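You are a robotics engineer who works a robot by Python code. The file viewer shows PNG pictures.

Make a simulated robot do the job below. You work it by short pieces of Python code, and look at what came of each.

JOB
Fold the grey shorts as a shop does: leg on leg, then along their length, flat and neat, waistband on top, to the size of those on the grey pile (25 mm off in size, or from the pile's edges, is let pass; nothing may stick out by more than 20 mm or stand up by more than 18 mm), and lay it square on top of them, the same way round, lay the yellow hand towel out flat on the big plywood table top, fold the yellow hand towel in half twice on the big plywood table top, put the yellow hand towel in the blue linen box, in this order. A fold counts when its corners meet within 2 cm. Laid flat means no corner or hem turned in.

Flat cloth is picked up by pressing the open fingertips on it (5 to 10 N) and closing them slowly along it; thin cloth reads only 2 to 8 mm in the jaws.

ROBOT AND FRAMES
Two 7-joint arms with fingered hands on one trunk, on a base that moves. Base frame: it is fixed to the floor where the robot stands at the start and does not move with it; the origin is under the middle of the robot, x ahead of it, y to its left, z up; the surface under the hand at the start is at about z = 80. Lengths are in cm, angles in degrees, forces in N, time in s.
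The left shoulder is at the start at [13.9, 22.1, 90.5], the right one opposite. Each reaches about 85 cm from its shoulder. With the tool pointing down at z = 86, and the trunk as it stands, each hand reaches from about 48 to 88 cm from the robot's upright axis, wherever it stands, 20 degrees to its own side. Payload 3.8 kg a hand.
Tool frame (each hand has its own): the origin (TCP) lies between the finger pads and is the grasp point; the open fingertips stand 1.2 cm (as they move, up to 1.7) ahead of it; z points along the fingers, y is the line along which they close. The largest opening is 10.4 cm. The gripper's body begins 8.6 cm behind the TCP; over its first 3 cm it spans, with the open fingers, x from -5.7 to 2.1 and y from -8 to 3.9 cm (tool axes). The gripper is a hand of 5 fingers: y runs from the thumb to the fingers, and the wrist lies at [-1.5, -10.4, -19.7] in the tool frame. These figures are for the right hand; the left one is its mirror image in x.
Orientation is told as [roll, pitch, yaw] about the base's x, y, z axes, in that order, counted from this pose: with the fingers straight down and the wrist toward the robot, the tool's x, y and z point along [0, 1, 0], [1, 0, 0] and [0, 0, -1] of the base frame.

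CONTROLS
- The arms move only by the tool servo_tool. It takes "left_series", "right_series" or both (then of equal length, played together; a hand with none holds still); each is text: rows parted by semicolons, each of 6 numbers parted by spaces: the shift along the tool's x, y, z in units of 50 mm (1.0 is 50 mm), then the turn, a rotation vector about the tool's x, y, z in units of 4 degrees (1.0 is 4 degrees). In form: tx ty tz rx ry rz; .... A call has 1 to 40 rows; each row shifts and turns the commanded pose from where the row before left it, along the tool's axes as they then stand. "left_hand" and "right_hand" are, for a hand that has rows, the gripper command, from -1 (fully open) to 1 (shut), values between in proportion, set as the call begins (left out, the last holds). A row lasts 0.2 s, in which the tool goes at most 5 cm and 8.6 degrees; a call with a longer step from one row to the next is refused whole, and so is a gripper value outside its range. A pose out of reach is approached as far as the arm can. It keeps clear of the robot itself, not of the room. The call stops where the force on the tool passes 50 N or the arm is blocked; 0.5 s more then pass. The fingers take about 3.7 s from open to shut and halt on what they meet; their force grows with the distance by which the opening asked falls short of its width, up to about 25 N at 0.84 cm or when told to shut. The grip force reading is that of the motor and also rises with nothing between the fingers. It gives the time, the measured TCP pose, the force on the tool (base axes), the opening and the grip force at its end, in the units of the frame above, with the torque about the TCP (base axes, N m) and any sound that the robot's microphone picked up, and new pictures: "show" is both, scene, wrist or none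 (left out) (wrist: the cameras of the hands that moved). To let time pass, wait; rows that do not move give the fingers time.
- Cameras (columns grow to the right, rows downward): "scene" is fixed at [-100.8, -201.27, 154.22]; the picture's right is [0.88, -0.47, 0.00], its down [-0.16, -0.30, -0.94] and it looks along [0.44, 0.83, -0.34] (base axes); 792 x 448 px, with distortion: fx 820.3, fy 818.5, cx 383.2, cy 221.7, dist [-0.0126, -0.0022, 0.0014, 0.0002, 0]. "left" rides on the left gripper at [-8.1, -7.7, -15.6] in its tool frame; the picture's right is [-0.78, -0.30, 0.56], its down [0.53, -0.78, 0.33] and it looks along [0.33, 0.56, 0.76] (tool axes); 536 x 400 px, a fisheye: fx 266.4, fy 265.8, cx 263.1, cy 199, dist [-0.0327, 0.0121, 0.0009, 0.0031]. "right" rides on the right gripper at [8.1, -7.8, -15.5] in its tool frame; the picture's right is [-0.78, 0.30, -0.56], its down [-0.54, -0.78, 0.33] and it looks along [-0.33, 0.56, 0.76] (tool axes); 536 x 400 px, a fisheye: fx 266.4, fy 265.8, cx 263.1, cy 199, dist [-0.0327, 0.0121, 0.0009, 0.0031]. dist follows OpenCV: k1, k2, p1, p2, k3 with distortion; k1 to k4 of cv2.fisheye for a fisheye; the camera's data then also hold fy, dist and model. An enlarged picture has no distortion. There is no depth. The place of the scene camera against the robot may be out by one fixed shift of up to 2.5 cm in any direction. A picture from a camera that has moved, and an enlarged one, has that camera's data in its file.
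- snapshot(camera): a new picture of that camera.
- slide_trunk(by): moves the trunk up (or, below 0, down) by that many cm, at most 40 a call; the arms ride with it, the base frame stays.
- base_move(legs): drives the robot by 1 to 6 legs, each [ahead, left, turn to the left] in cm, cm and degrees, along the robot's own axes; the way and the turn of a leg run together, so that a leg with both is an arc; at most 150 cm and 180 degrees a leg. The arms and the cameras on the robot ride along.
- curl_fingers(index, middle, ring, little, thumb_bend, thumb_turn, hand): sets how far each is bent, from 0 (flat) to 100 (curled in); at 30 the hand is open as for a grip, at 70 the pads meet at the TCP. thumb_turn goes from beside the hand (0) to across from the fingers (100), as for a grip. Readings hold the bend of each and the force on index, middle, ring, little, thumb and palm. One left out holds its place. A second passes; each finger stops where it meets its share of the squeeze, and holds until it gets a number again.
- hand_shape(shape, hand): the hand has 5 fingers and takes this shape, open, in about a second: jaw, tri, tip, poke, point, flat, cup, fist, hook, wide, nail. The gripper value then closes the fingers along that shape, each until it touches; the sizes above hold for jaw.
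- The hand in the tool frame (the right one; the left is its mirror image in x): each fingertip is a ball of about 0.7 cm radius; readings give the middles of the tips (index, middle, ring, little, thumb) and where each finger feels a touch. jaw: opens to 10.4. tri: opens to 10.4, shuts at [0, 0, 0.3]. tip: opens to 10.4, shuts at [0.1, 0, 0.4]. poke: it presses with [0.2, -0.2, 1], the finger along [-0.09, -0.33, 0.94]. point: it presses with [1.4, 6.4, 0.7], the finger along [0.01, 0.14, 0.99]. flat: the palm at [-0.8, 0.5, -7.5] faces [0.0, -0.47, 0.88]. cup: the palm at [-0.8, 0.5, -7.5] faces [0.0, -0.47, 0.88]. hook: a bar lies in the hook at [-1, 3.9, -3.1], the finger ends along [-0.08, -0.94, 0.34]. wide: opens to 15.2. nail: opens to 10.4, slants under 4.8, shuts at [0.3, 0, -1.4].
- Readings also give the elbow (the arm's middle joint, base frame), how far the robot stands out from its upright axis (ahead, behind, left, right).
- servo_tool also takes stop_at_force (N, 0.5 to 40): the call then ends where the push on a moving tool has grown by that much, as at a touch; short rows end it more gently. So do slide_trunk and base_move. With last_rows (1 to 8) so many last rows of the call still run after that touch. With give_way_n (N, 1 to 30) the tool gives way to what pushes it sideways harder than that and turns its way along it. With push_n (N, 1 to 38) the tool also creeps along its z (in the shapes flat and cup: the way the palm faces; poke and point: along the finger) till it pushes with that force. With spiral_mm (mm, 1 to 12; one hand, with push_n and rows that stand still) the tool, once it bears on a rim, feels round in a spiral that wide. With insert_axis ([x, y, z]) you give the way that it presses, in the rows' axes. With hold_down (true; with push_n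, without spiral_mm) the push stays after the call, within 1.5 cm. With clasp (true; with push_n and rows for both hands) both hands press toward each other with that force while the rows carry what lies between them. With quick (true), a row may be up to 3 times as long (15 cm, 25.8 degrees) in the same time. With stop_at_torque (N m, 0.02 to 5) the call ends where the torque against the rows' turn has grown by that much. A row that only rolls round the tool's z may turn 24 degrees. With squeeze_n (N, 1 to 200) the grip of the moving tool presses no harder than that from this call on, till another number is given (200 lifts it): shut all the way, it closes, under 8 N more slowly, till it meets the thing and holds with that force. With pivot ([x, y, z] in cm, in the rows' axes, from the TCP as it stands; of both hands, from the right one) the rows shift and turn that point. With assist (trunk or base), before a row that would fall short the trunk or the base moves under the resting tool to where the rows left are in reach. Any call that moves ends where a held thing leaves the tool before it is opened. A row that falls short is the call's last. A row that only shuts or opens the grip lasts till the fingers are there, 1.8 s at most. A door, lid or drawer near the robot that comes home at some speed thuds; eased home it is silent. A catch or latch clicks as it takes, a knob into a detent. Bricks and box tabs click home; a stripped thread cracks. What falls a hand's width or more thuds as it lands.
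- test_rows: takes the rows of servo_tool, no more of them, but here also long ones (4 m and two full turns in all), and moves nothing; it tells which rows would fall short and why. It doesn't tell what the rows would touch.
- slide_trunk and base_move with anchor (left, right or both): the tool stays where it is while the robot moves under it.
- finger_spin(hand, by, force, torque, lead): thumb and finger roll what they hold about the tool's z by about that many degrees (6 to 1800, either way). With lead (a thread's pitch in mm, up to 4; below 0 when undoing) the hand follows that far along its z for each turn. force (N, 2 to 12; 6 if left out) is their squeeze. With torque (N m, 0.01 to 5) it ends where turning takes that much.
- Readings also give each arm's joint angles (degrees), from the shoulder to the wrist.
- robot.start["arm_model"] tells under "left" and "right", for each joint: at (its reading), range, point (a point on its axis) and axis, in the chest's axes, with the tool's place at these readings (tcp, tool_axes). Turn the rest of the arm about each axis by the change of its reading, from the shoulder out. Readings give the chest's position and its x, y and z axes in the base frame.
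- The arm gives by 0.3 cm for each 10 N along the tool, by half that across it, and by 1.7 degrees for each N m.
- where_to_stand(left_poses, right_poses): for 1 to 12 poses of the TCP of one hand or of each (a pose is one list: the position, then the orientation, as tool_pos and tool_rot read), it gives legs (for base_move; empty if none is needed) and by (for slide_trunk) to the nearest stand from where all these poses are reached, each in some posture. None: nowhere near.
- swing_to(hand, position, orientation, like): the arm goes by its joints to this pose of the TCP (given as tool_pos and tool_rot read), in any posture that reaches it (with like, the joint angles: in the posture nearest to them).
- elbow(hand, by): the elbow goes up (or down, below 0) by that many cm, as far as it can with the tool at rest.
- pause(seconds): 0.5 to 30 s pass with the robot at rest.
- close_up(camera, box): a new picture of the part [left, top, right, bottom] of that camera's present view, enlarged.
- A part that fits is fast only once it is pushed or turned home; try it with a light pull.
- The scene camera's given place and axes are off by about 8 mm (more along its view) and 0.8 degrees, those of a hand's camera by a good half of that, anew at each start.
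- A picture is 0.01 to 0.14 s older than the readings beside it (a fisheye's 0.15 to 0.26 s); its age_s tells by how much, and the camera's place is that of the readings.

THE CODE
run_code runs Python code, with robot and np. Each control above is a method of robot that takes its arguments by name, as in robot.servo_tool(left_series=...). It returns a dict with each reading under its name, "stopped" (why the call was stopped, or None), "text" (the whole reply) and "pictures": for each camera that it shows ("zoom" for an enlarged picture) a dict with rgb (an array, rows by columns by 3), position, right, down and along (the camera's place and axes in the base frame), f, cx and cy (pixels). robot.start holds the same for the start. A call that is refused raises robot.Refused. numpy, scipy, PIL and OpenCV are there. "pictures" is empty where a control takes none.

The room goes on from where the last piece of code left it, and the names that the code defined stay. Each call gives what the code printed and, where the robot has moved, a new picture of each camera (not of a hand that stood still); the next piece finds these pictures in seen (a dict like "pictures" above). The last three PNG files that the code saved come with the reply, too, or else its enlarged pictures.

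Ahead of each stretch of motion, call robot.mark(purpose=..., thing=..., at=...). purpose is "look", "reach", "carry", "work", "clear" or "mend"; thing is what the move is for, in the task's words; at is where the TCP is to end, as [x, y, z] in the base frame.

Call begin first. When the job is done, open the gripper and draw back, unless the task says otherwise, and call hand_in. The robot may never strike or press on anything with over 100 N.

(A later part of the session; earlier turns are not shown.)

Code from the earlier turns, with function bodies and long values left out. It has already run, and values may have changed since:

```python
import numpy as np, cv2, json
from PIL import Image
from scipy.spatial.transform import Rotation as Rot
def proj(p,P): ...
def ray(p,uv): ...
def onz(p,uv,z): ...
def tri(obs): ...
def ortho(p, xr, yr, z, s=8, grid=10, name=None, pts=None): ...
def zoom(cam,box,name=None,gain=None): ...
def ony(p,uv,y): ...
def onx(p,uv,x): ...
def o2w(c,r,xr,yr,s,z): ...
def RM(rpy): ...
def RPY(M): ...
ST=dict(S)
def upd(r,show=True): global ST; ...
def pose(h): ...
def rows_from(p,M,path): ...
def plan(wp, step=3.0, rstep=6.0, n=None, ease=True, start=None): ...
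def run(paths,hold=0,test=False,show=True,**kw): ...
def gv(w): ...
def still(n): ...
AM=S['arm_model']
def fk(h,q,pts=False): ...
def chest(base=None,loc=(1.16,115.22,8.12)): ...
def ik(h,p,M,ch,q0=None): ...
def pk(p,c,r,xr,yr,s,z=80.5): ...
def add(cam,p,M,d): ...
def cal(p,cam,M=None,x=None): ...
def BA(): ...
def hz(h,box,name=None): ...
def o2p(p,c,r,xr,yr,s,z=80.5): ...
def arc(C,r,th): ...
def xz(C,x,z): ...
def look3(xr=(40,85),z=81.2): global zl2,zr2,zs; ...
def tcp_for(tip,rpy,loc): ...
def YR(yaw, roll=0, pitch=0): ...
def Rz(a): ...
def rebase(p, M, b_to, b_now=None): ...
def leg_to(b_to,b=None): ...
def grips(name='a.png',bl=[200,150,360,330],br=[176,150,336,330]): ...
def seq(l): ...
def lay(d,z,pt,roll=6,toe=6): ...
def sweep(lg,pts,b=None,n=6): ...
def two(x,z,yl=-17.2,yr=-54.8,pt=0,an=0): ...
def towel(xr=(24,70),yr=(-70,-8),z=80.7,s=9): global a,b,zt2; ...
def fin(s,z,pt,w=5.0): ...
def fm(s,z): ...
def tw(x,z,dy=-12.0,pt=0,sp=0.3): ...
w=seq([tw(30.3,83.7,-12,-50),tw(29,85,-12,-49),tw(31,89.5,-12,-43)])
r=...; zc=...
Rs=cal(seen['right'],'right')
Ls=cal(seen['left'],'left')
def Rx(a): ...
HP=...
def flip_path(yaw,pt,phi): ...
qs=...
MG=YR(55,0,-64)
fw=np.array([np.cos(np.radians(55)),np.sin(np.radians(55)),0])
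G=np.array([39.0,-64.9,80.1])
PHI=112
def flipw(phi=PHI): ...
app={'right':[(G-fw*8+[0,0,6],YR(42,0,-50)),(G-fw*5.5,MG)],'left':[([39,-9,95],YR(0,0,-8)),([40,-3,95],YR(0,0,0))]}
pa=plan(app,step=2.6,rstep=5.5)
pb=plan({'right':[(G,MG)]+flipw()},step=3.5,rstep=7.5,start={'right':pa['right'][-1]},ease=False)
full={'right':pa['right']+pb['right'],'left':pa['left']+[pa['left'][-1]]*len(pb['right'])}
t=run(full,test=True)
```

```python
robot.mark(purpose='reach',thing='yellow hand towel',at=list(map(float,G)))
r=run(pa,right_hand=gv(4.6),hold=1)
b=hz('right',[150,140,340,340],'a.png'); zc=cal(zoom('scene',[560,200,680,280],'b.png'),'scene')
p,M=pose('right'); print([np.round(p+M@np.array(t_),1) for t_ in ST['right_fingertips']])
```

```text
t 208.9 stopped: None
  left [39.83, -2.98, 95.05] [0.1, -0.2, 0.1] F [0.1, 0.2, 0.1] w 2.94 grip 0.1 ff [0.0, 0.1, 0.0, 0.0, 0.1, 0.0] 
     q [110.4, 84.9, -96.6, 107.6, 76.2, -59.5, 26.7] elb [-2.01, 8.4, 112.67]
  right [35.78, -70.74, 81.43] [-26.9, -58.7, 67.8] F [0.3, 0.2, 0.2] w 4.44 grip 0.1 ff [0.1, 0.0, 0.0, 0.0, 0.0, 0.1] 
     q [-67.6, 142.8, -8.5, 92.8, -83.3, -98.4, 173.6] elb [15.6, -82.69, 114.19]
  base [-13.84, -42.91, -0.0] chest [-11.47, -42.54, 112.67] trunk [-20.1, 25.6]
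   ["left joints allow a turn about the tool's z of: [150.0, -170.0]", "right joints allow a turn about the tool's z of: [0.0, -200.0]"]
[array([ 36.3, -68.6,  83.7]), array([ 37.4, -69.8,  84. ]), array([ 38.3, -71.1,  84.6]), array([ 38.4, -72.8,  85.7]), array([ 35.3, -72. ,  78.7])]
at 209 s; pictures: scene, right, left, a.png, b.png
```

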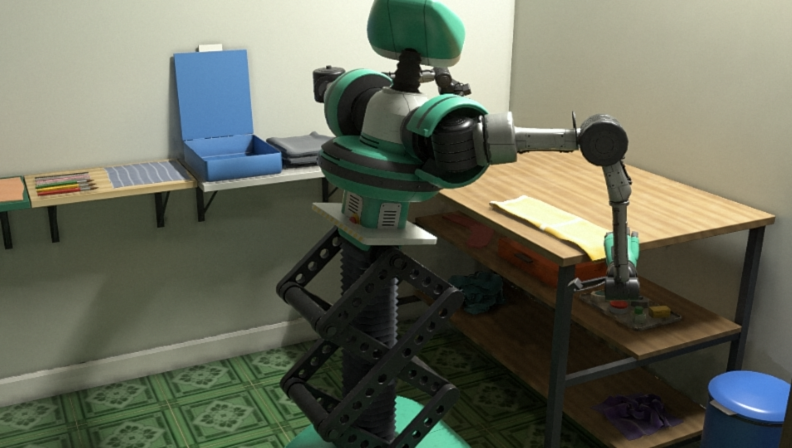

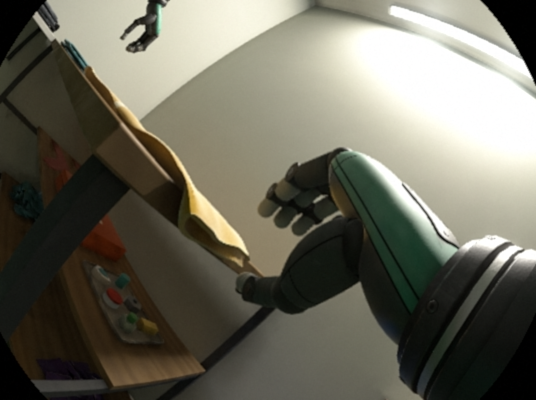

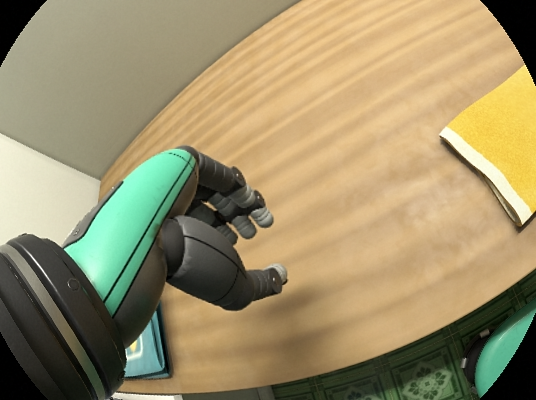

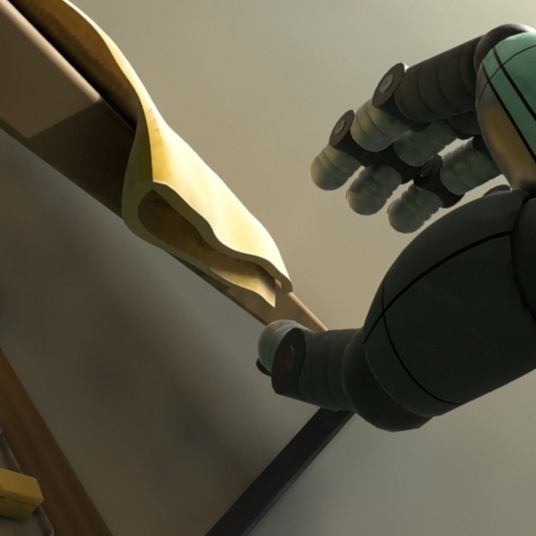

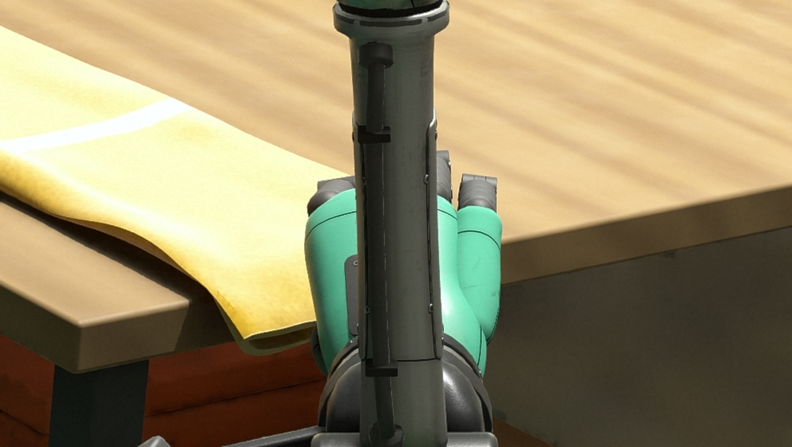

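```python
p,M=pose('right'); print('z',M[:,2],'y',M[:,1],'x',M[:,0])
chn=(np.array(ST['chest position']),np.array(ST['chest axes']).T)
for yaw,pt in((55,-64),(45,-62),(38,-60),(30,-60),(38,-52)):
    MG=YR(yaw,0,pt); print(yaw,pt,ik('right',G,MG,chn)[:3])
    fw=np.array([np.cos(np.radians(yaw)),np.sin(np.radians(yaw)),0])
    pb=plan({'right':[(G-fw*5,MG),(G,MG)]+flipw()},step=3,rstep=6,ease=False)
    t=robot.test_rows(right_series=rows_from(p,M,pb['right'])); print('   ',len(pb['right']),t['text'].split('\n')[0])
```

```text
z [ 0.71  0.53 -0.46] y [0.2  0.48 0.85] x [-0.68  0.69 -0.24]
55 -64 (array([-66., 139.,   3., 100., -88., -85., 172.]), 7.41, array([ 14.74, -83.54, 114.59]))
    24 right hand would fall short: row 1, 2, 3, 4, 17, 18, 19, 20, 21, 22, 23, 24 (row 1: joint 1, 7 at its end (1 is at the shoulder); short by 0.7 cm and 6.0 degrees; another posture of the arm reaches the last pose; with assist the robot looks for a place from which the rows are in reach)
45 -62 (array([-66., 135.,   7., 102., -84., -80., 172.]), 4.37, array([ 13.39, -85.06, 114.27]))
    24 right hand would fall short: row 1, 2, 3, 4, 18, 19, 20, 21, 22, 23, 24 (row 1: joint 1, 7 at its end (1 is at the shoulder); short by 1.1 cm and 6.0 degrees; another posture of the arm reaches the last pose; with assist the robot looks for a place from which the rows are in reach)
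38 -60 (array([-66., 135.,   8., 103., -79., -79., 172.]), 2.26, array([ 13.35, -85.11, 114.26]))
    24 right hand would fall short: row 1, 2, 3, 4, 12, 13, 14, 15, 20, 21, 22, 23, 24 (row 1: joint 1, 7 at its end (1 is at the shoulder); short by 1.1 cm and 6.0 degrees; another posture of the arm reaches the last pose; with assist the robot looks for a place from which the rows are in reach)
30 -60 (array([-66., 144.,   2., 105., -65., -88., 172.]), 1.33, array([ 16.09, -81.76, 114.93]))
    25 right hand would fall short: row 2, 4, 5, 13, 14, 15, 16, 17, 18, 23, 24, 25 (row 2: joint 1, 7 at its end (1 is at the shoulder); short by 1.2 cm and 6.0 degrees; another posture of the arm reaches the last pose; with assist the robot looks for a place from which the rows are in reach)
38 -52 (array([-66., 125.,  16., 104., -85., -62., 172.]), 1.13, array([  9.94, -88.15, 113.5 ]))
    25 right hand would fall short: row 1, 2, 3, 13, 14, 15, 16, 21, 22, 23, 24, 25 (row 1: joint 1, 7 at its end (1 is at the shoulder); short by 0.8 cm and 5.0 degrees; another posture of the arm reaches the last pose; with assist the robot looks for a place from which the rows are in reach)
at 209 s; pictures: scene
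```

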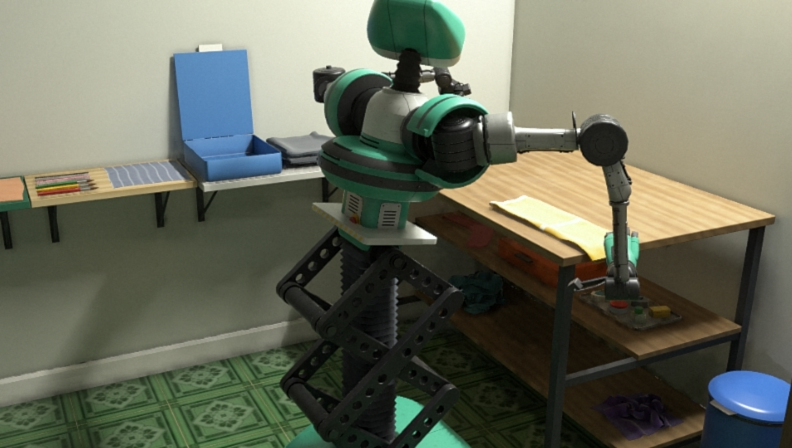

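```python
for k in ['right_tool_pos','right_tool_rot','right_joint angles','right_elbow','right_width','left_tool_pos','left_tool_rot','left_joint angles','left_elbow','chest position','chest axes','robot x, y, heading','trunk travel left (down, up)']:
    print(k, ST[k])
print(AM['right']['range'])
s=robot.snapshot(camera='scene')['pictures']['scene']; Image.fromarray(s['rgb']).save('a.png')
zoom('scene',[400,60,760,300],'b.png')
r=robot.snapshot(camera='right')['pictures']['right']; Image.fromarray(r['rgb']).save('c.png')
print(np.round(YR(55,0,-64),2))
```

```text
right_tool_pos [35.78, -70.74, 81.43]
right_tool_rot [-26.9, -58.7, 67.8]
right_joint angles [-67.6, 142.8, -8.5, 92.8, -83.3, -98.4, 173.6]
right_elbow [15.6, -82.69, 114.19]
right_width 4.44
left_tool_pos [39.83, -2.98, 95.05]
left_tool_rot [0.1, -0.2, 0.1]
left_joint angles [110.4, 84.9, -96.6, 107.6, 76.2, -59.5, 26.7]
left_elbow [-2.01, 8.4, 112.67]
chest position [-11.47, -42.54, 112.67]
chest axes [[0.9852, -0.0001, -0.1714], [0.0001, 1.0, 0.0], [0.1714, 0.0, 0.9852]]
robot x, y, heading [-13.84, -42.91, -0.0]
trunk travel left (down, up) [-20.1, 25.6]
[[-66.0, 170.0], [-23.0, 147.0], [-147.0, 147.0], [2.0, 144.0], [-164.0, 164.0], [-115.0, 115.0], [-172.0, 172.0]]
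[[-0.82  0.25  0.52]
 [ 0.57  0.36  0.74]
 [ 0.    0.9  -0.44]]
at 209 s; pictures: a.png, b.png, c.png
```

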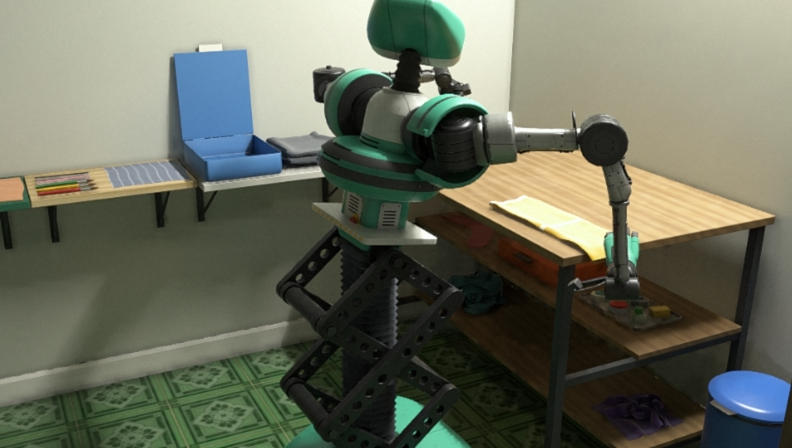

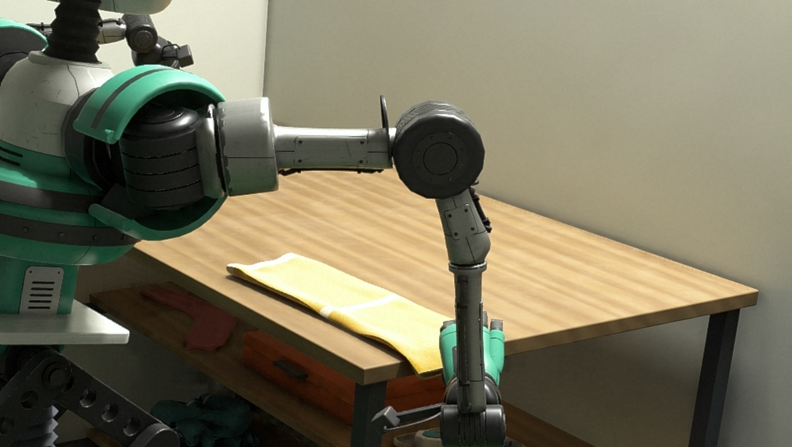

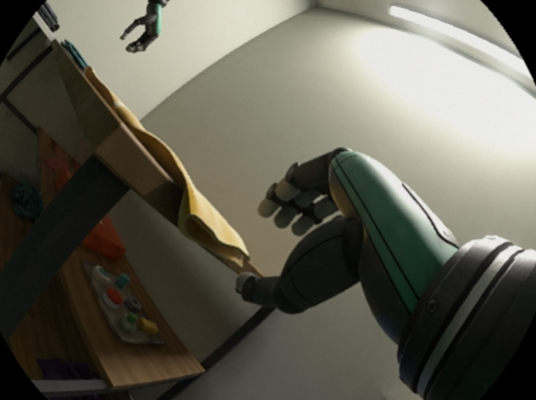

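```python
MG=YR(55,0,-64); fw=np.array([np.cos(np.radians(55)),np.sin(np.radians(55)),0]); G=np.array([39.0,-64.9,80.1])
def tst(wps,h='right'):
    r=robot.test_rows(**{h+'_series':rows_from(*pose(h),[(np.array(p,float),M) for p,M in wps])}); return r
route=[((35.5,-71.5,86),YR(38,0,-48)),((37.9,-70,92),YR(22,0,-30)),((37,-71,95),YR(22,0,-5)),((35,-73,95),YR(58,0,-8)),((34,-73,88),YR(58,0,-40)),(G-5.5*fw,MG),(G,MG)]+flipw()
r=tst(route); print(r['text']); print([k for k in r.keys()])
```

```text
right hand would fall short: row 1, 2, 3, 4, 5, 6, 7, 8, 9, 10, 11, 12 (row 1: joint 1, 7 at its end (1 is at the shoulder); short by 4.6 cm and 21.0 degrees; another posture of the arm reaches the last pose; with assist the robot looks for a place from which the rows are in reach)
right fingertips at the last pose, as now bent (base frame): [[39.6, -24.9, 81.4], [41.0, -24.5, 82.3], [42.1, -23.8, 83.2], [42.7, -22.4, 84.7], [38.8, -29.1, 85.8]]
['stopped', 'text', 'right hand would fall short', 'right fingertips at the last pose, as now bent (base frame)', 'pictures']
at 209 s; pictures: scene
```

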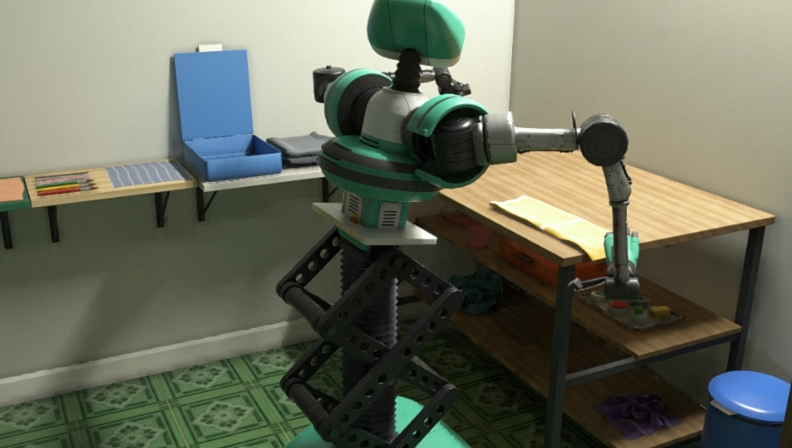

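```python
CH=(np.array(ST['chest position']),np.array(ST['chest axes']).T)
qn=np.array(ST['right_joint angles'])
def W(q,ch=None,h='right'):
    ch=CH if ch is None else ch
    p,M,PT=fk(h,q,True); return ch[0]+ch[1]@p,ch[1]@M,ch[0]+PT@ch[1].T
p,M,PT=W(qn); print(np.round(p,1),np.round(RPY(M),1)); print(np.round(PT,1))
HB=np.array([[x,y,z] for x in(-5.8,2.4) for y in(-4,5.5) for z in(-12.9,-6,1.1)]+[[8.1,-7.8,-15.5],[10.5,-7.8,-15.5],[8.1,-10,-15.5],[-1.5,-10.4,-19.7]])
def tdist(P):
    # distance to table block incl. overhanging towel
    lo=np.array([25.5,-67.5,0]);hi=np.array([100,60,81.5]); d=np.maximum(np.maximum(lo-P,P-hi),0); return np.linalg.norm(d,axis=-1)
def jpath(q0,q1,n=21,show=False):
    out=[];p0=W(q0)[0];p1=W(q1)[0]
    for s in np.linspace(0,1,n):
        q=q0+(np.array(q1)-q0)*s; p,M,PT=W(q); P=np.vstack([p+HB@M.T]); 
        u=np.clip((p-p0)@(p1-p0)/((p1-p0)@(p1-p0)),0,1); dev=np.linalg.norm(p-p0-u*(p1-p0))
        out.append((tdist(P).min(),tdist(PT[5][None]).min(),dev,p[2]))
        if show: print(round(s,2),np.round(p,1),np.round(RPY(M)),'wrist',np.round(PT[5]),'elb',np.round(PT[3]),np.round(out[-1],1))
    out=np.array(out); return np.round([out[1:,0].min(),out[:,1].min(),out[:,2].max(),out[:,3].min()],1)
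for tp,tM,q0 in [((34,-74,95),YR(58,0,-8),[60,60,-40,90,95,-50,-30]),((34,-74,92),YR(55,0,-40),[20,30,0,70,120,-60,-90]),((33,-74,88),MG,[16,25,3,68,127,-72,-105]),((37.9,-70,95),YR(22,0,-30),[50,89,-63,126,13,-17,69]),((37.9,-75,95),YR(22,0,-30),[0,110,-40,100,-30,-50,110])]:
    q,e,el,wr=ik('right',tp,tM,CH,np.array(q0,float)); print(tp,q,e,np.round(el),jpath(qn,q))
q,e,el,wr=ik('right',(34,-74,95),YR(58,0,-8),CH,np.array([60,60,-40,90,95,-50,-30.])); jpath(qn,q,11,True)
```

```text
[ 35.7 -70.7  81.4] [-26.9 -58.8  67.8]
[[ -7.6 -57.8 112. ]
 [ -7.6 -64.7 112. ]
 [ -0.8 -70.  113.5]
 [ 15.5 -82.7 114.1]
 [ 18.8 -85.4 104.1]
 [ 20.8 -87.3  82. ]
 [ 24.5 -83.4  82.8]]
(34, -74, 95) [ 53.  87. -40. 107. 120. -60. -47.] 0.0 [ -4. -94. 111.] [ 7.8 20.4 44.  81.4]
(34, -74, 92) [  2.  43.  25. 104. 113. -70. -63.] 0.0 [ -8. -85.  91.] [ 7.  20.4 40.5 74.9]
(33, -74, 88) [  3.  26.  28.  91. 126. -78. -85.] 0.0 [ -8. -78.  86.] [ 5.  20.4 45.4 69.2]
(37.9, -70, 95) [ 46.  98. -49. 129.  39. -15.  52.] 0.0 [ -7. -94. 115.] [ 5.4 20.4 32.2 81.4]
(37.9, -75, 95) [ 29. 108. -38. 124. -14.  -2. 110.] 0.0 [ -8. -93. 120.] [ 4.4 20.4 19.3 81.4]
0.0 [ 35.7 -70.7  81.4] [-27. -59.  68.] wrist [ 21. -87.  82.] elb [ 16. -83. 114.] [ 2.9 20.4  0.  81.4]
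0.1 [ 43.6 -83.4  89.4] [-68. -50.  70.] wrist [ 22. -90.  87.] elb [ 13. -85. 118.] [11.7 23.5 14.  89.4]
0.2 [ 44.2 -97.1  97.1] [-88. -43.  52.] wrist [ 23. -92.  92.] elb [  9. -87. 121.] [19.4 26.9 25.4 97.1]
0.3 [  38.7 -108.6  101.4] [-93. -39.  24.] wrist [ 23. -94.  95.] elb [  5. -89. 123.] [ 27.8  29.8  35.6 101.4]
0.4 [  30.8 -115.5  100.7] [-85. -31.  -8.] wrist [ 23. -95.  98.] elb [  2. -90. 123.] [ 32.   32.   42.  100.7]
0.5 [  24.  -116.8   96.2] [-75. -13. -29.] wrist [ 23. -95. 100.] elb [ -2. -92. 122.] [31.4 33.3 44.  96.2]
0.6 [  20.8 -113.1   90.3] [-63.   9. -35.] wrist [ 23. -94. 102.] elb [ -4. -93. 120.] [26.9 33.9 41.5 90.3]
0.7 [  21.6 -105.6   85.8] [-44.  28. -22.] wrist [ 24. -93. 104.] elb [ -6. -93. 118.] [22.4 34.2 35.1 85.8]
0.8 [ 25.3 -95.6  84.5] [-17.  31.   8.] wrist [ 26. -91. 106.] elb [ -6. -94. 115.] [22.2 34.4 25.3 84.5]
0.9 [ 30.1 -84.7  87.6] [-0. 15. 36.] wrist [ 27. -89. 109.] elb [ -5. -94. 113.] [12.8 35.1 12.9 87.6]
1.0 [ 33.9 -74.   95. ] [-0. -8. 58.] wrist [ 28. -86. 113.] elb [ -4. -94. 111.] [13.2 36.6  0.  95. ]
at 209 s; pictures: none, as the robot has not moved
```

```python
from scipy.optimize import minimize, least_squares
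import time
rg=np.array(AM['right']['range'],float)
def optpath(q0,qv,N=12,wp=1.0,wr=0.35,wq=0.25,clear=8,q6min=25):
    qv=np.array([q0]+qv,float); s=np.r_[0,np.cumsum(np.linalg.norm(np.diff(qv,axis=0),axis=1))]; s/=s[-1]
    Q=np.array([np.interp(np.linspace(0,1,N+1),s,qv[:,i]) for i in range(7)]).T
    def res(x):
        QQ=np.vstack([Q[0],x.reshape(-1,7),Q[-1]]); out=[]; prev=None
        for i,q in enumerate(QQ):
            p,M,PT=W(q)
            if prev is not None:
                out+=list(wp*(p-prev[0]))+list(wr*np.degrees(Rot.from_matrix(prev[1].T@M).as_rotvec()))+list(wq*(q-QQ[i-1]))
            prev=(p,M)
            if 0<i<N:
                out.append(4*max(0,clear-tdist(p+HB@M.T).min())); out.append(1.0*max(0,q[5]+q6min))
                out+=list(0.7*np.maximum(0,np.maximum(rg[:,0]+12-q,q-rg[:,1]+12)))
        return np.array(out)
    r=least_squares(res,Q[1:-1].ravel(),max_nfev=25)
    return np.vstack([Q[0],r.x.reshape(-1,7),Q[-1]])
t0=time.time()
qD=ik('right',(34,-75,92),YR(58,0,-25),CH,np.array([30,55,-10,100,110,-60,-50.]))[0]; print(qD)
QQ=optpath(qn,[[0,110,-30,110,-50,-45,135],[45,95,-50,120,20,-30,65],qD],N=12)
print(time.time()-t0)
for q in QQ:
    p,M,PT=W(q); print(np.round(q),np.round(p,1),np.round(RPY(M)),'elb',np.round(PT[3]),round(tdist(p+HB@M.T).min(),1))
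```

```text
[  6.  56.  18. 104. 109. -72. -56.]
3.002638578414917
[-68. 143.  -8.  93. -83. -98. 174.] [ 35.7 -70.7  81.4] [-27. -59.  68.] elb [ 16. -83. 114.] 2.9
[-50. 133. -12. 108. -77. -83. 161.] [ 37.2 -74.4  84.7] [-31. -53.  53.] elb [ 11. -87. 119.] 6.6
[-32. 123. -17. 120. -69. -66. 151.] [ 36.4 -75.8  86. ] [-26. -46.  38.] elb [  5. -90. 122.] 7.8
[-13. 113. -23. 127. -56. -49. 135.] [ 36.6 -76.6  87.1] [-22. -41.  27.] elb [ -1. -92. 120.] 8.4
[  3. 105. -30. 129. -38. -39. 116.] [ 37.3 -77.2  87.7] [-19. -36.  20.] elb [ -4. -93. 118.] 8.9
[ 17.  99. -36. 128. -18. -34.  95.] [ 38.2 -77.2  88. ] [-17. -31.  16.] elb [ -6. -94. 115.] 9.0
[ 27.  93. -40. 126.   3. -32.  74.] [ 39.3 -76.7  88. ] [-15. -27.  15.] elb [ -5. -94. 112.] 8.6
[ 31.  89. -38. 124.  24. -34.  53.] [ 40.1 -75.8  88.3] [-14. -22.  16.] elb [ -4. -94. 110.] 8.1
[ 30.  83. -30. 121.  43. -39.  31.] [ 40.6 -74.7  88.9] [-13. -16.  20.] elb [ -4. -93. 108.] 8.0
[ 25.  77. -18. 118.  61. -46.   9.] [ 40.3 -73.9  89.6] [-10. -12.  26.] elb [ -3. -93. 105.] 8.1
[ 19.  70.  -5. 113.  78. -54. -13.] [ 39.2 -73.7  90.5] [ -5. -11.  35.] elb [ -3. -92. 102.] 8.8
[ 13.  62.   7. 109.  93. -63. -35.] [ 37.1 -74.1  91.2] [ -1. -15.  46.] elb [ -4. -91.  99.] 10.1
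[  6.  56.  18. 104. 109. -72. -56.] [ 33.8 -74.9  91.8] [  0. -25.  58.] elb [ -6. -89.  96.] 11.7
at 209 s; pictures: none, as the robot has not moved
```

```python
cart=[W(q)[:2] for q in QQ[1:]]
r=tst(cart); print(r['text'])
r=tst(cart+[(G-6*fw+[0,-1,3],YR(55,0,-55)),(G-5.5*fw,MG),(G,MG)]+flipw()); print(r['text'])
```

```text
every row is in reach
right fingertips at the last pose, as now bent (base frame): [[34.8, -72.1, 92.7], [36.2, -73.0, 92.7], [37.6, -73.9, 93.0], [38.7, -75.1, 94.2], [32.4, -77.2, 90.2]]
every row is in reach
right fingertips at the last pose, as now bent (base frame): [[39.6, -24.9, 81.4], [41.0, -24.5, 82.3], [42.1, -23.8, 83.2], [42.7, -22.4, 84.7], [38.8, -29.1, 85.8]]
at 209 s; pictures: scene
```

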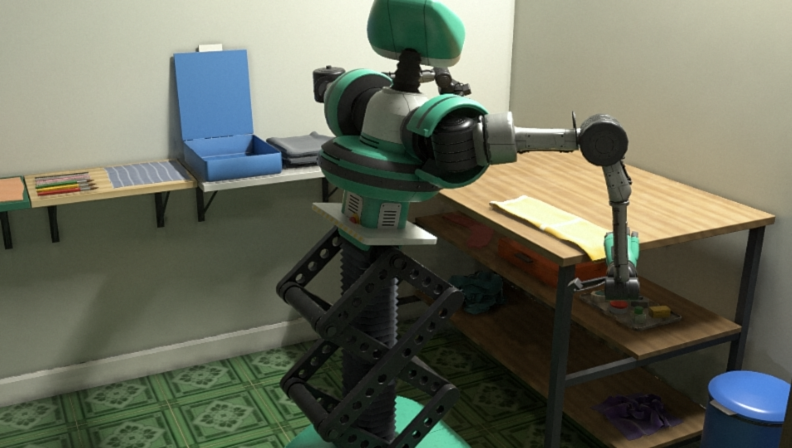

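```python
pa=plan({'right':cart},step=3,rstep=5.5); print(len(pa['right']))
r=run(pa,test=True)
if 'every row is in reach' in r['text']:
    robot.mark(purpose='mend',thing='right arm posture before gripping the yellow hand towel',at=[float(v) for v in np.round(cart[-1][0],1)])
    run(pa,right_hand=gv(4.6))
```

```text
27
every row is in reach
right fingertips at the last pose, as now bent (base frame): [[34.8, -72.2, 92.7], [36.2, -73.1, 92.7], [37.6, -73.9, 93.0], [38.7, -75.2, 94.2], [32.4, -77.2, 90.2]]
t 214.8 stopped: None
  left [39.85, -2.98, 95.03] [0.1, -0.3, 0.1] F [-0.3, 0.0, 0.0] w 2.94 grip 0.0 ff [0.0, 0.0, 0.0, 0.0, 0.0, 0.0] 
     q [109.7, 84.9, -95.9, 107.6, 76.1, -59.4, 26.7] elb [-2.01, 8.4, 112.67]
  right [33.76, -74.96, 91.76] [0.2, -24.8, 58.5] F [0.0, 0.1, 0.0] w 4.44 grip 0.0 ff [0.1, 0.0, 0.0, 0.0, 0.0, 0.1] 
     q [14.6, 100.2, -23.1, 104.0, -14.5, 44.5, 89.8] elb [-5.18, -93.6, 116.22]
  base [-13.84, -42.91, -0.0] chest [-11.46, -42.55, 112.68] trunk [-20.1, 25.6]
   ["right joints allow a turn about the tool's z of: [240.0, -300.0]"]
at 215 s; pictures: scene, right
```

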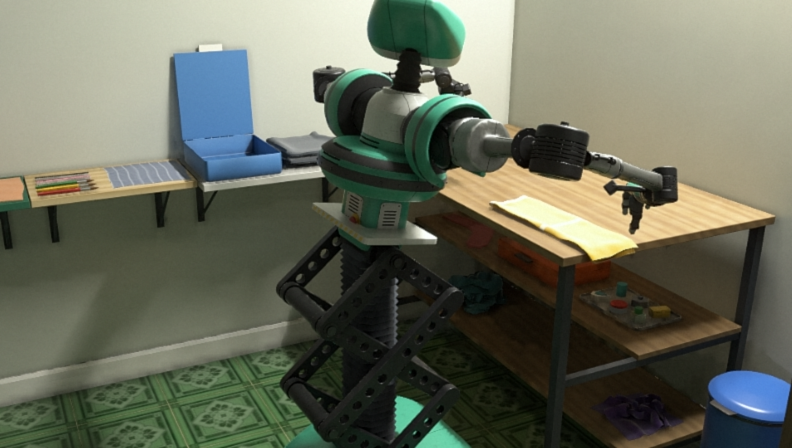

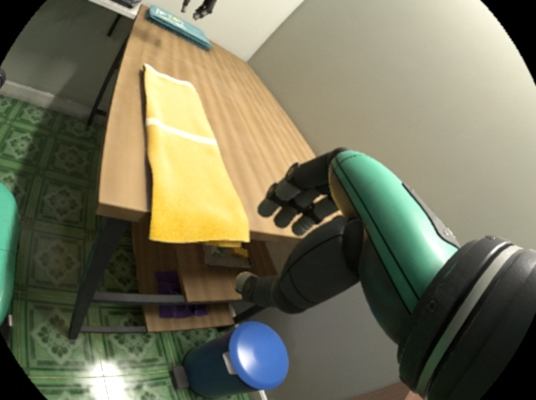

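```python
e1=hz('right',[110,150,290,285],'a.png')
zs=cal(zoom('scene',[560,215,660,272],'b.png'),'scene')
rt=[(G-6*fw+[0,-1,3],YR(55,0,-55)),(G-5.5*fw,MG),(G,MG)]+flipw()
r=tst(rt); print(r['text'])
CH=(np.array(ST['chest position']),np.array(ST['chest axes']).T)
q=np.array(ST['right_joint angles'])
for p,M in rt:
    q,e,el,wr=ik('right',p,M,CH,q); print(np.round(p,1),q,e,np.round(el),np.round(wr))
```

```text
every row is in reach
right fingertips at the last pose, as now bent (base frame): [[39.8, -24.9, 81.3], [41.2, -24.5, 82.2], [42.3, -23.8, 83.1], [42.9, -22.4, 84.6], [39.0, -29.0, 85.8]]
[ 35.6 -70.8  83.1] [  4.  67. -18.  90.  -4.  52.  60.] 0.0 [ -6. -91.  99.] [ 24. -90.  86.]
[ 35.8 -69.4  80.1] [  9.  55. -22.  80.  -5.  61.  54.] 0.0 [ -5. -88.  94.] [ 24. -89.  79.]
[ 39.  -64.9  80.1] [ 17.  50. -27.  79.  -8.  56.  55.] 0.0 [ -3. -86.  93.] [ 27. -84.  79.]
[ 39.  -63.5  85. ] [ 16.  61. -26.  95.  -9.  42.  59.] 0.0 [ -3. -89.  97.] [ 27. -83.  87.]
[ 39.  -57.5  94. ] [ 46.  75. -48. 117. -42.  19.  98.] 0.0 [ -0. -92. 105.] [ 27. -75. 102.]
[ 39.1 -46.3  99.3] [  65.   44.  -47.  120. -119.   62.  161.] 0.0 [ 12. -83. 101.] [ 28. -58. 115.]
[ 39.2 -36.   92. ] [  80.   14.  -72.  101. -138.   84.  163.] 0.0 [ 20. -69. 103.] [ 28. -38. 111.]
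[ 39.3 -26.6  83.9] [  86.  -19.  -93.   59. -137.   84.  158.] 0.0 [ 18. -52. 106.] [ 27. -21. 102.]
at 215 s; pictures: scene, a.png, b.png
```

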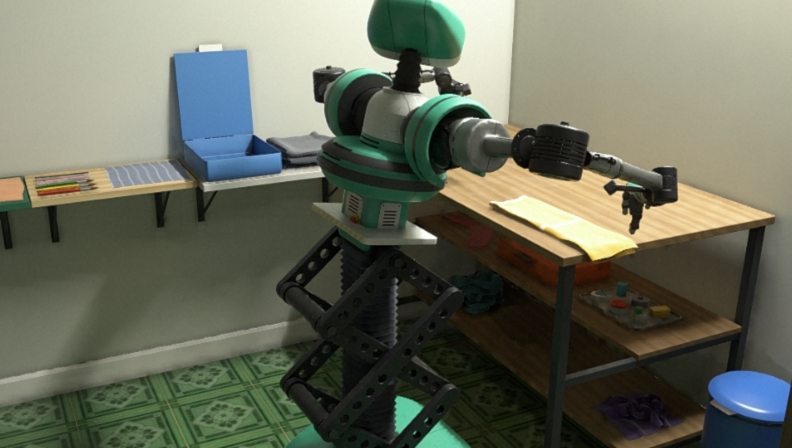

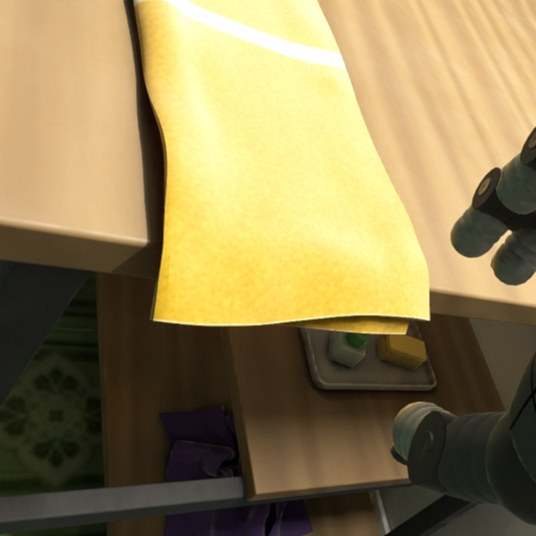

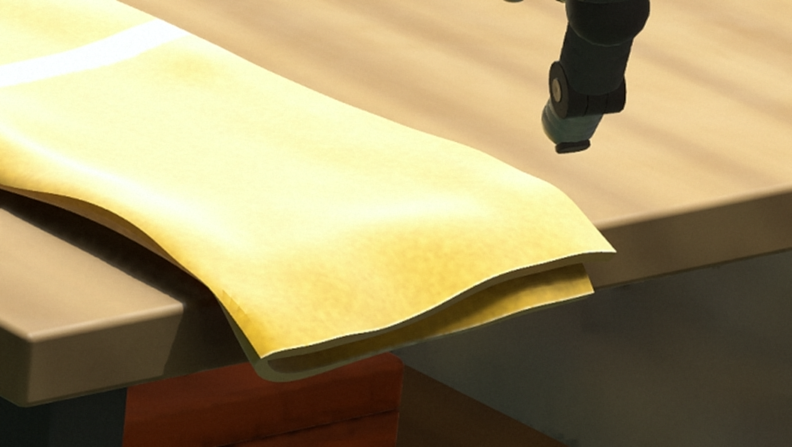

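```python
for nm,u1,u2 in (('top far',(429,319),(614,252)),('bot far',(406,334),(593,293)),('fold',(155,320),(260,360))):
    print(nm,tri([e1,zs],[u1,u2]) if False else '',end=' ')
    try: print(tri(e1,u1,zs,u2))
    except Exception as ex: print(ex)
```

```text
top far  tri() takes 1 positional argument but 4 were given
bot far  tri() takes 1 positional argument but 4 were given
fold  tri() takes 1 positional argument but 4 were given
at 215 s; pictures: none, as the robot has not moved
```

```python
for nm,u1,u2 in (('top far',(429,319),(614,252)),('bot far',(406,334),(593,293)),('fold',(155,320),(260,360))):
    X,e=tri([(e1,u1),(zs,u2)]); print(nm,np.round(X,1),e)
for u in ((263,357),(268,380),(330,340),(330,366),(420,312),(420,340),(500,273),(500,317),(590,253),(590,293)):
    print(u,np.round(ony(zs,u,-66.8),1))
for u in ((0,320),(30,338),(180,301),(620,226),(790,186)): print('edge',u,np.round(onz(zs,u,80.2),1))
for u in ((0,222),(150,243),(432,283),(535,303)): print('edge',u,np.round(onz(e1,u,80.2),1))
# fingertips at the grip pose for opening 4.4 and shut
tips=np.array(ST['right_fingertips']); print(tips)
print(np.round(G+tips@MG.T,1))
shut=np.array([[0.6,0.7,0.4],[-1.1,0.7,0.4],[-2.7,0.8,0],[-4.2,1,-1.2],[0,-0.8,0.3]]); print(np.round(G+shut@MG.T,1))
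```

```text
top far [ 45.8 -67.3  81. ] [0.07, 0.07]
bot far [ 44.8 -67.6  79.8] [0.1, 0.1]
fold [ 31.4 -67.3  79.9] [0.13, 0.13]
(263, 357) [ 31.7 -66.8  79.8]
(268, 380) [ 32.  -66.8  79. ]
(330, 340) [ 34.5 -66.8  79.9]
(330, 366) [ 34.6 -66.8  79. ]
(420, 312) [ 38.1 -66.8  80.1]
(420, 340) [ 38.3 -66.8  79.2]
(500, 273) [ 41.4 -66.8  80.8]
(500, 317) [ 41.6 -66.8  79.3]
(590, 253) [ 45.2 -66.8  80.8]
(590, 293) [ 45.4 -66.8  79.4]
edge (0, 320) [ 25.9 -61.4  80.2]
edge (30, 338) [ 25.8 -63.   80.2]
edge (180, 301) [ 32.  -62.8  80.2]
edge (620, 226) [ 49.1 -64.3  80.2]
edge (790, 186) [ 56.8 -64.2  80.2]
edge (0, 222) [ 26.1 -63.5  80.2]
edge (150, 243) [ 31.6 -63.7  80.2]
edge (432, 283) [ 48.3 -64.2  80.2]
edge (535, 303) [ 58.  -65.   80.2]
[[ 0.6   3.09  0.46]
 [-1.1   2.97  0.45]
 [-2.67  3.07  0.1 ]
 [-4.18  3.15 -1.18]
 [ 0.04 -3.07  0.28]]
[[ 39.5 -63.1  82.7]
 [ 40.9 -64.1  82.6]
 [ 42.  -65.3  82.8]
 [ 42.6 -67.   83.4]
 [ 38.3 -65.8  77.2]]
[[ 38.9 -64.   80.6]
 [ 40.3 -65.   80.6]
 [ 41.4 -66.2  80.8]
 [ 42.1 -67.8  81.5]
 [ 39.  -65.   79.2]]
at 215 s; pictures: none, as the robot has not moved
```

```python
G=np.array([39.0,-65.1,80.2])
pa=plan({'right':[(G-6.5*fw+[0,-1.5,3.5],YR(55,0,-53)),(G-5.0*fw,MG)]},step=2.5,rstep=5.5); print(len(pa['right']))
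r=tst(pa['right']+[(G,MG)]+flipw()); print(r['text'])
if 'every row is in reach' in r['text']:
    robot.mark(purpose='reach',thing='overhanging end of the yellow hand towel',at=[float(v) for v in G])
    run(pa)
    e2=hz('right',[150,120,380,330],'a.png'); zs=cal(zoom('scene',[560,215,680,290],'b.png'),'scene')
```

```text
10
every row is in reach
right fingertips at the last pose, as now bent (base frame): [[39.8, -24.9, 81.3], [41.2, -24.5, 82.2], [42.3, -23.8, 83.1], [42.9, -22.4, 84.6], [39.0, -29.0, 85.8]]
t 217.3 stopped: None
  left [39.84, -2.98, 95.03] [0.1, -0.3, 0.1] F [-0.2, 0.1, 0.0] w 2.94 grip 0.1 ff [0.0, 0.0, 0.1, 0.0, 0.0, 0.1] 
     q [109.7, 84.9, -95.9, 107.6, 76.1, -59.4, 26.7] elb [-2.01, 8.4, 112.67]
  right [36.17, -69.22, 80.22] [-0.5, -63.8, 55.1] F [0.4, 0.0, 0.2] w 4.44 grip 0.1 ff [0.1, 0.0, 0.1, 0.1, 0.0, 0.0] 
     q [17.8, 62.6, -38.4, 80.0, 9.9, 60.8, 45.2] elb [-3.2, -89.68, 97.41]
  base [-13.84, -42.91, -0.0] chest [-11.46, -42.55, 112.68] trunk [-20.1, 25.6]
   ["right joints allow a turn about the tool's z of: [70.0, -230.0]"]
at 217 s; pictures: scene, right, a.png, b.png
```

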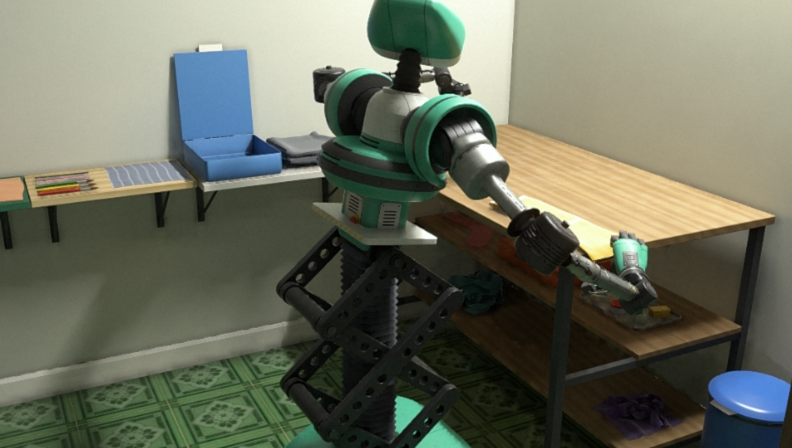

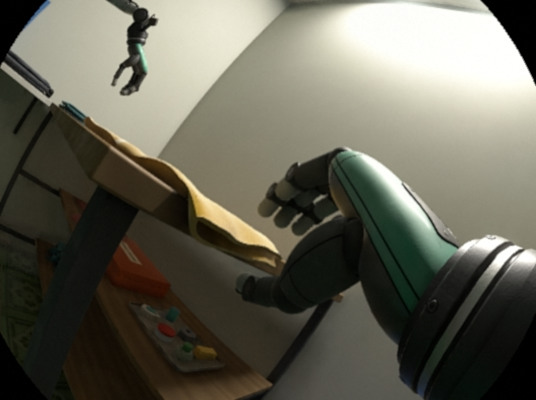

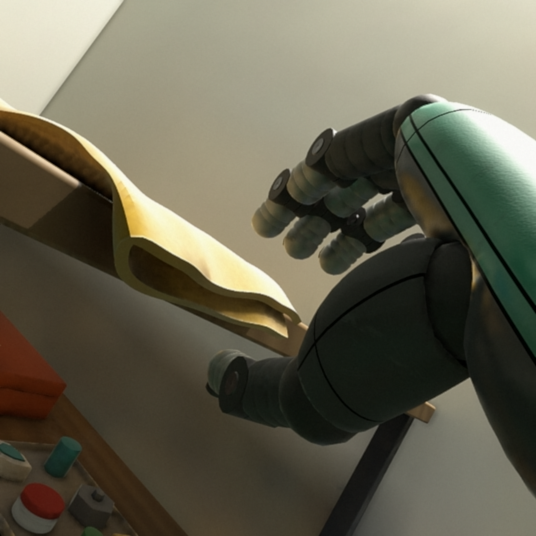

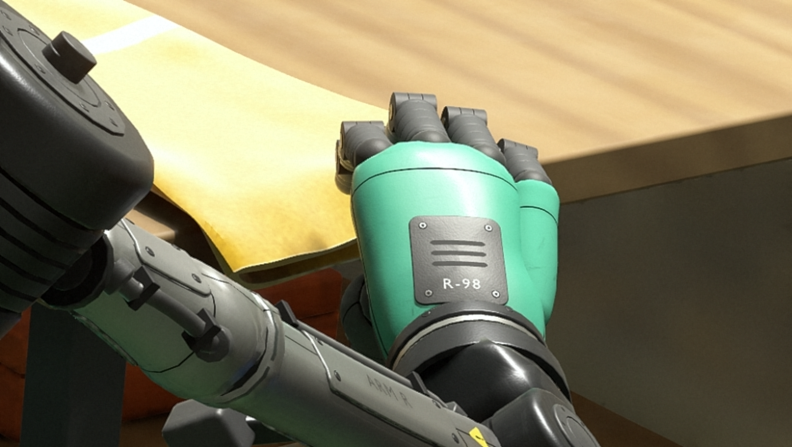

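```python
pa=plan({'right':[(G,MG)]},step=1.2); print(len(pa['right']))
r=run(pa,stop_at_force=6)
if not r['stopped']:
    pa=plan({'right':[(G+[0,0,0.6],MG)]},n=6,ease=False)
    r=run(pa,hold=3,right_hand=1)
    print(ST['right_fingertips'])
e2=hz('right',[150,120,380,330],'a.png'); zs=cal(zoom('scene',[560,205,680,280],'b.png'),'scene')
```

```text
6
t 219.7 stopped: None
  left [39.85, -2.98, 95.02] [0.1, -0.3, 0.1] F [-0.1, 0.0, 0.0] w 2.94 grip 0.0 ff [0.1, 0.1, 0.0, 0.0, 0.0, 0.0] 
     q [109.7, 84.9, -95.9, 107.6, 76.1, -59.4, 26.7] elb [-2.01, 8.4, 112.67]
  right [38.97, -65.01, 80.2] [-0.2, -64.2, 55.5] F [0.2, -0.1, 0.0] w 4.44 grip 0.0 ff [0.0, 0.0, 0.0, 0.0, 0.0, 0.0] 
     q [23.9, 56.5, -41.0, 78.9, 5.8, 56.1, 47.1] elb [-1.1, -87.89, 95.3]
  base [-13.84, -42.91, -0.0] chest [-11.46, -42.54, 112.68] trunk [-20.1, 25.6]
   ["right joints allow a turn about the tool's z of: [230.0, -240.0]"]
t 222.0 stopped: None
  left [39.82, -2.98, 95.04] [0.1, -0.3, 0.1] F [-0.2, -0.1, 0.1] w 2.94 grip 0.1 ff [0.0, 0.1, 0.1, 0.0, 0.0, 0.1] 
     q [109.7, 84.9, -95.9, 107.6, 76.1, -59.4, 26.7] elb [-2.01, 8.4, 112.67]
  right [39.02, -65.11, 80.9] [0.9, -64.3, 54.0] F [0.2, -0.2, 2.7] w 0.0 grip 25.6 ff [0.0, 0.0, 0.0, 0.0, 0.0, 0.1] 
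     q [23.3, 57.5, -40.4, 80.5, 6.7, 54.9, 47.3] elb [-1.28, -88.29, 95.68]
  base [-13.84, -42.92, -0.0] chest [-11.49, -42.54, 112.68] trunk [-20.1, 25.6]
   ["right joints allow a turn about the tool's z of: [230.0, -240.0]"]
[[0.53, 0.7, 0.49], [-1.06, 0.61, 0.62], [-2.72, 0.02, 0.02], [-4.32, 0.29, -1.31], [0.01, -1.28, 0.43]]
at 222 s; pictures: scene, right, a.png, b.png
```

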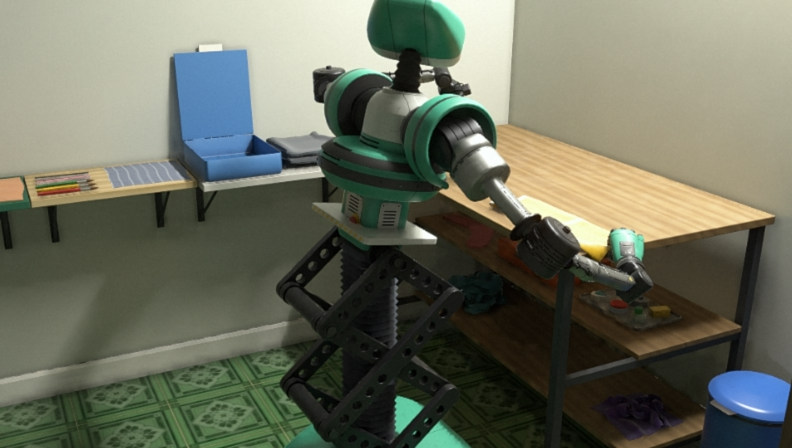

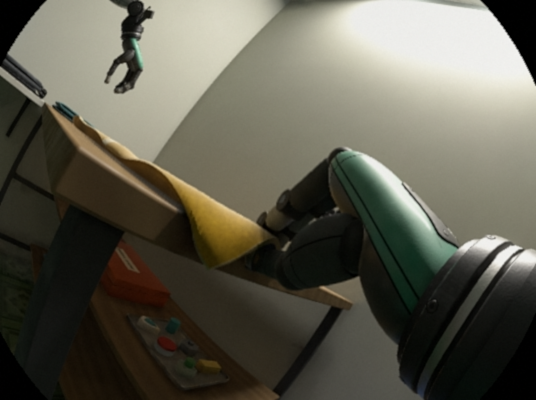

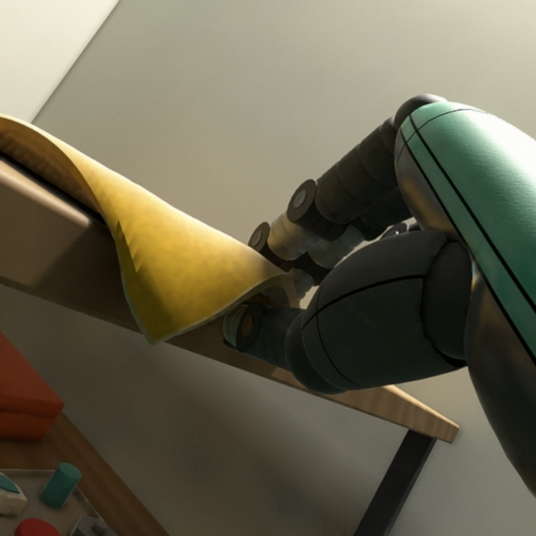

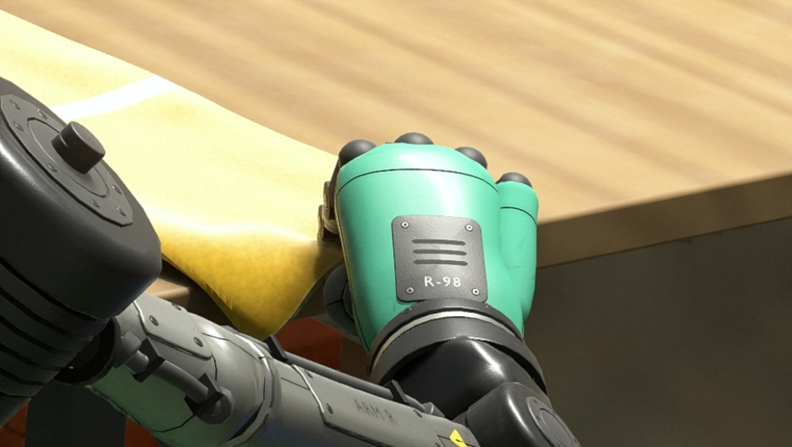

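```python
fl=flipw()
pa=plan({'right':fl[:4]},step=2.2,rstep=5); print(len(pa['right']))
r=tst(pa['right']+[fl[4]]); print(r['text'])
if 'every row is in reach' in r['text']:
    robot.mark(purpose='work',thing='second fold of the yellow hand towel',at=[39.3,-26.6,83.9])
    r=run(pa)
    e2=hz('right',[100,60,420,380],'a.png'); zs=cal(zoom('scene',[470,130,650,260],'b.png'),'scene'); l2=hz('left',[200,30,536,400],'c.png')
```

```text
23
every row is in reach
right fingertips at the last pose, as now bent (base frame): [[39.2, -26.6, 82.5], [40.8, -26.2, 83.5], [41.4, -25.9, 85.0], [42.1, -24.5, 86.3], [39.3, -27.6, 84.1]]
t 227.3 stopped: None
  left [39.86, -2.98, 95.02] [0.1, -0.3, 0.1] F [-0.1, 0.0, 0.2] w 2.94 grip 0.0 ff [0.0, 0.0, 0.0, 0.0, 0.1, 0.0] 
     q [106.6, 84.5, -94.6, 107.1, 75.4, -58.3, 27.0] elb [-2.09, 8.31, 113.29]
  right [39.14, -35.93, 91.71] [-37.3, 18.9, 77.8] F [0.0, 0.2, -0.3] w 0.0 grip 24.9 ff [0.0, 0.0, 0.1, 0.0, 0.0, 0.1] 
     q [90.8, 16.6, -84.8, 100.3, -129.7, 74.9, 170.2] elb [20.68, -70.21, 108.79]
  base [-13.84, -42.92, -0.0] chest [-11.73, -42.54, 113.46] trunk [-20.9, 24.8]
   ["right joints allow a turn about the tool's z of: [20.0, -100.0]"]
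at 228 s; pictures: scene, right, a.png, b.png, c.png
```

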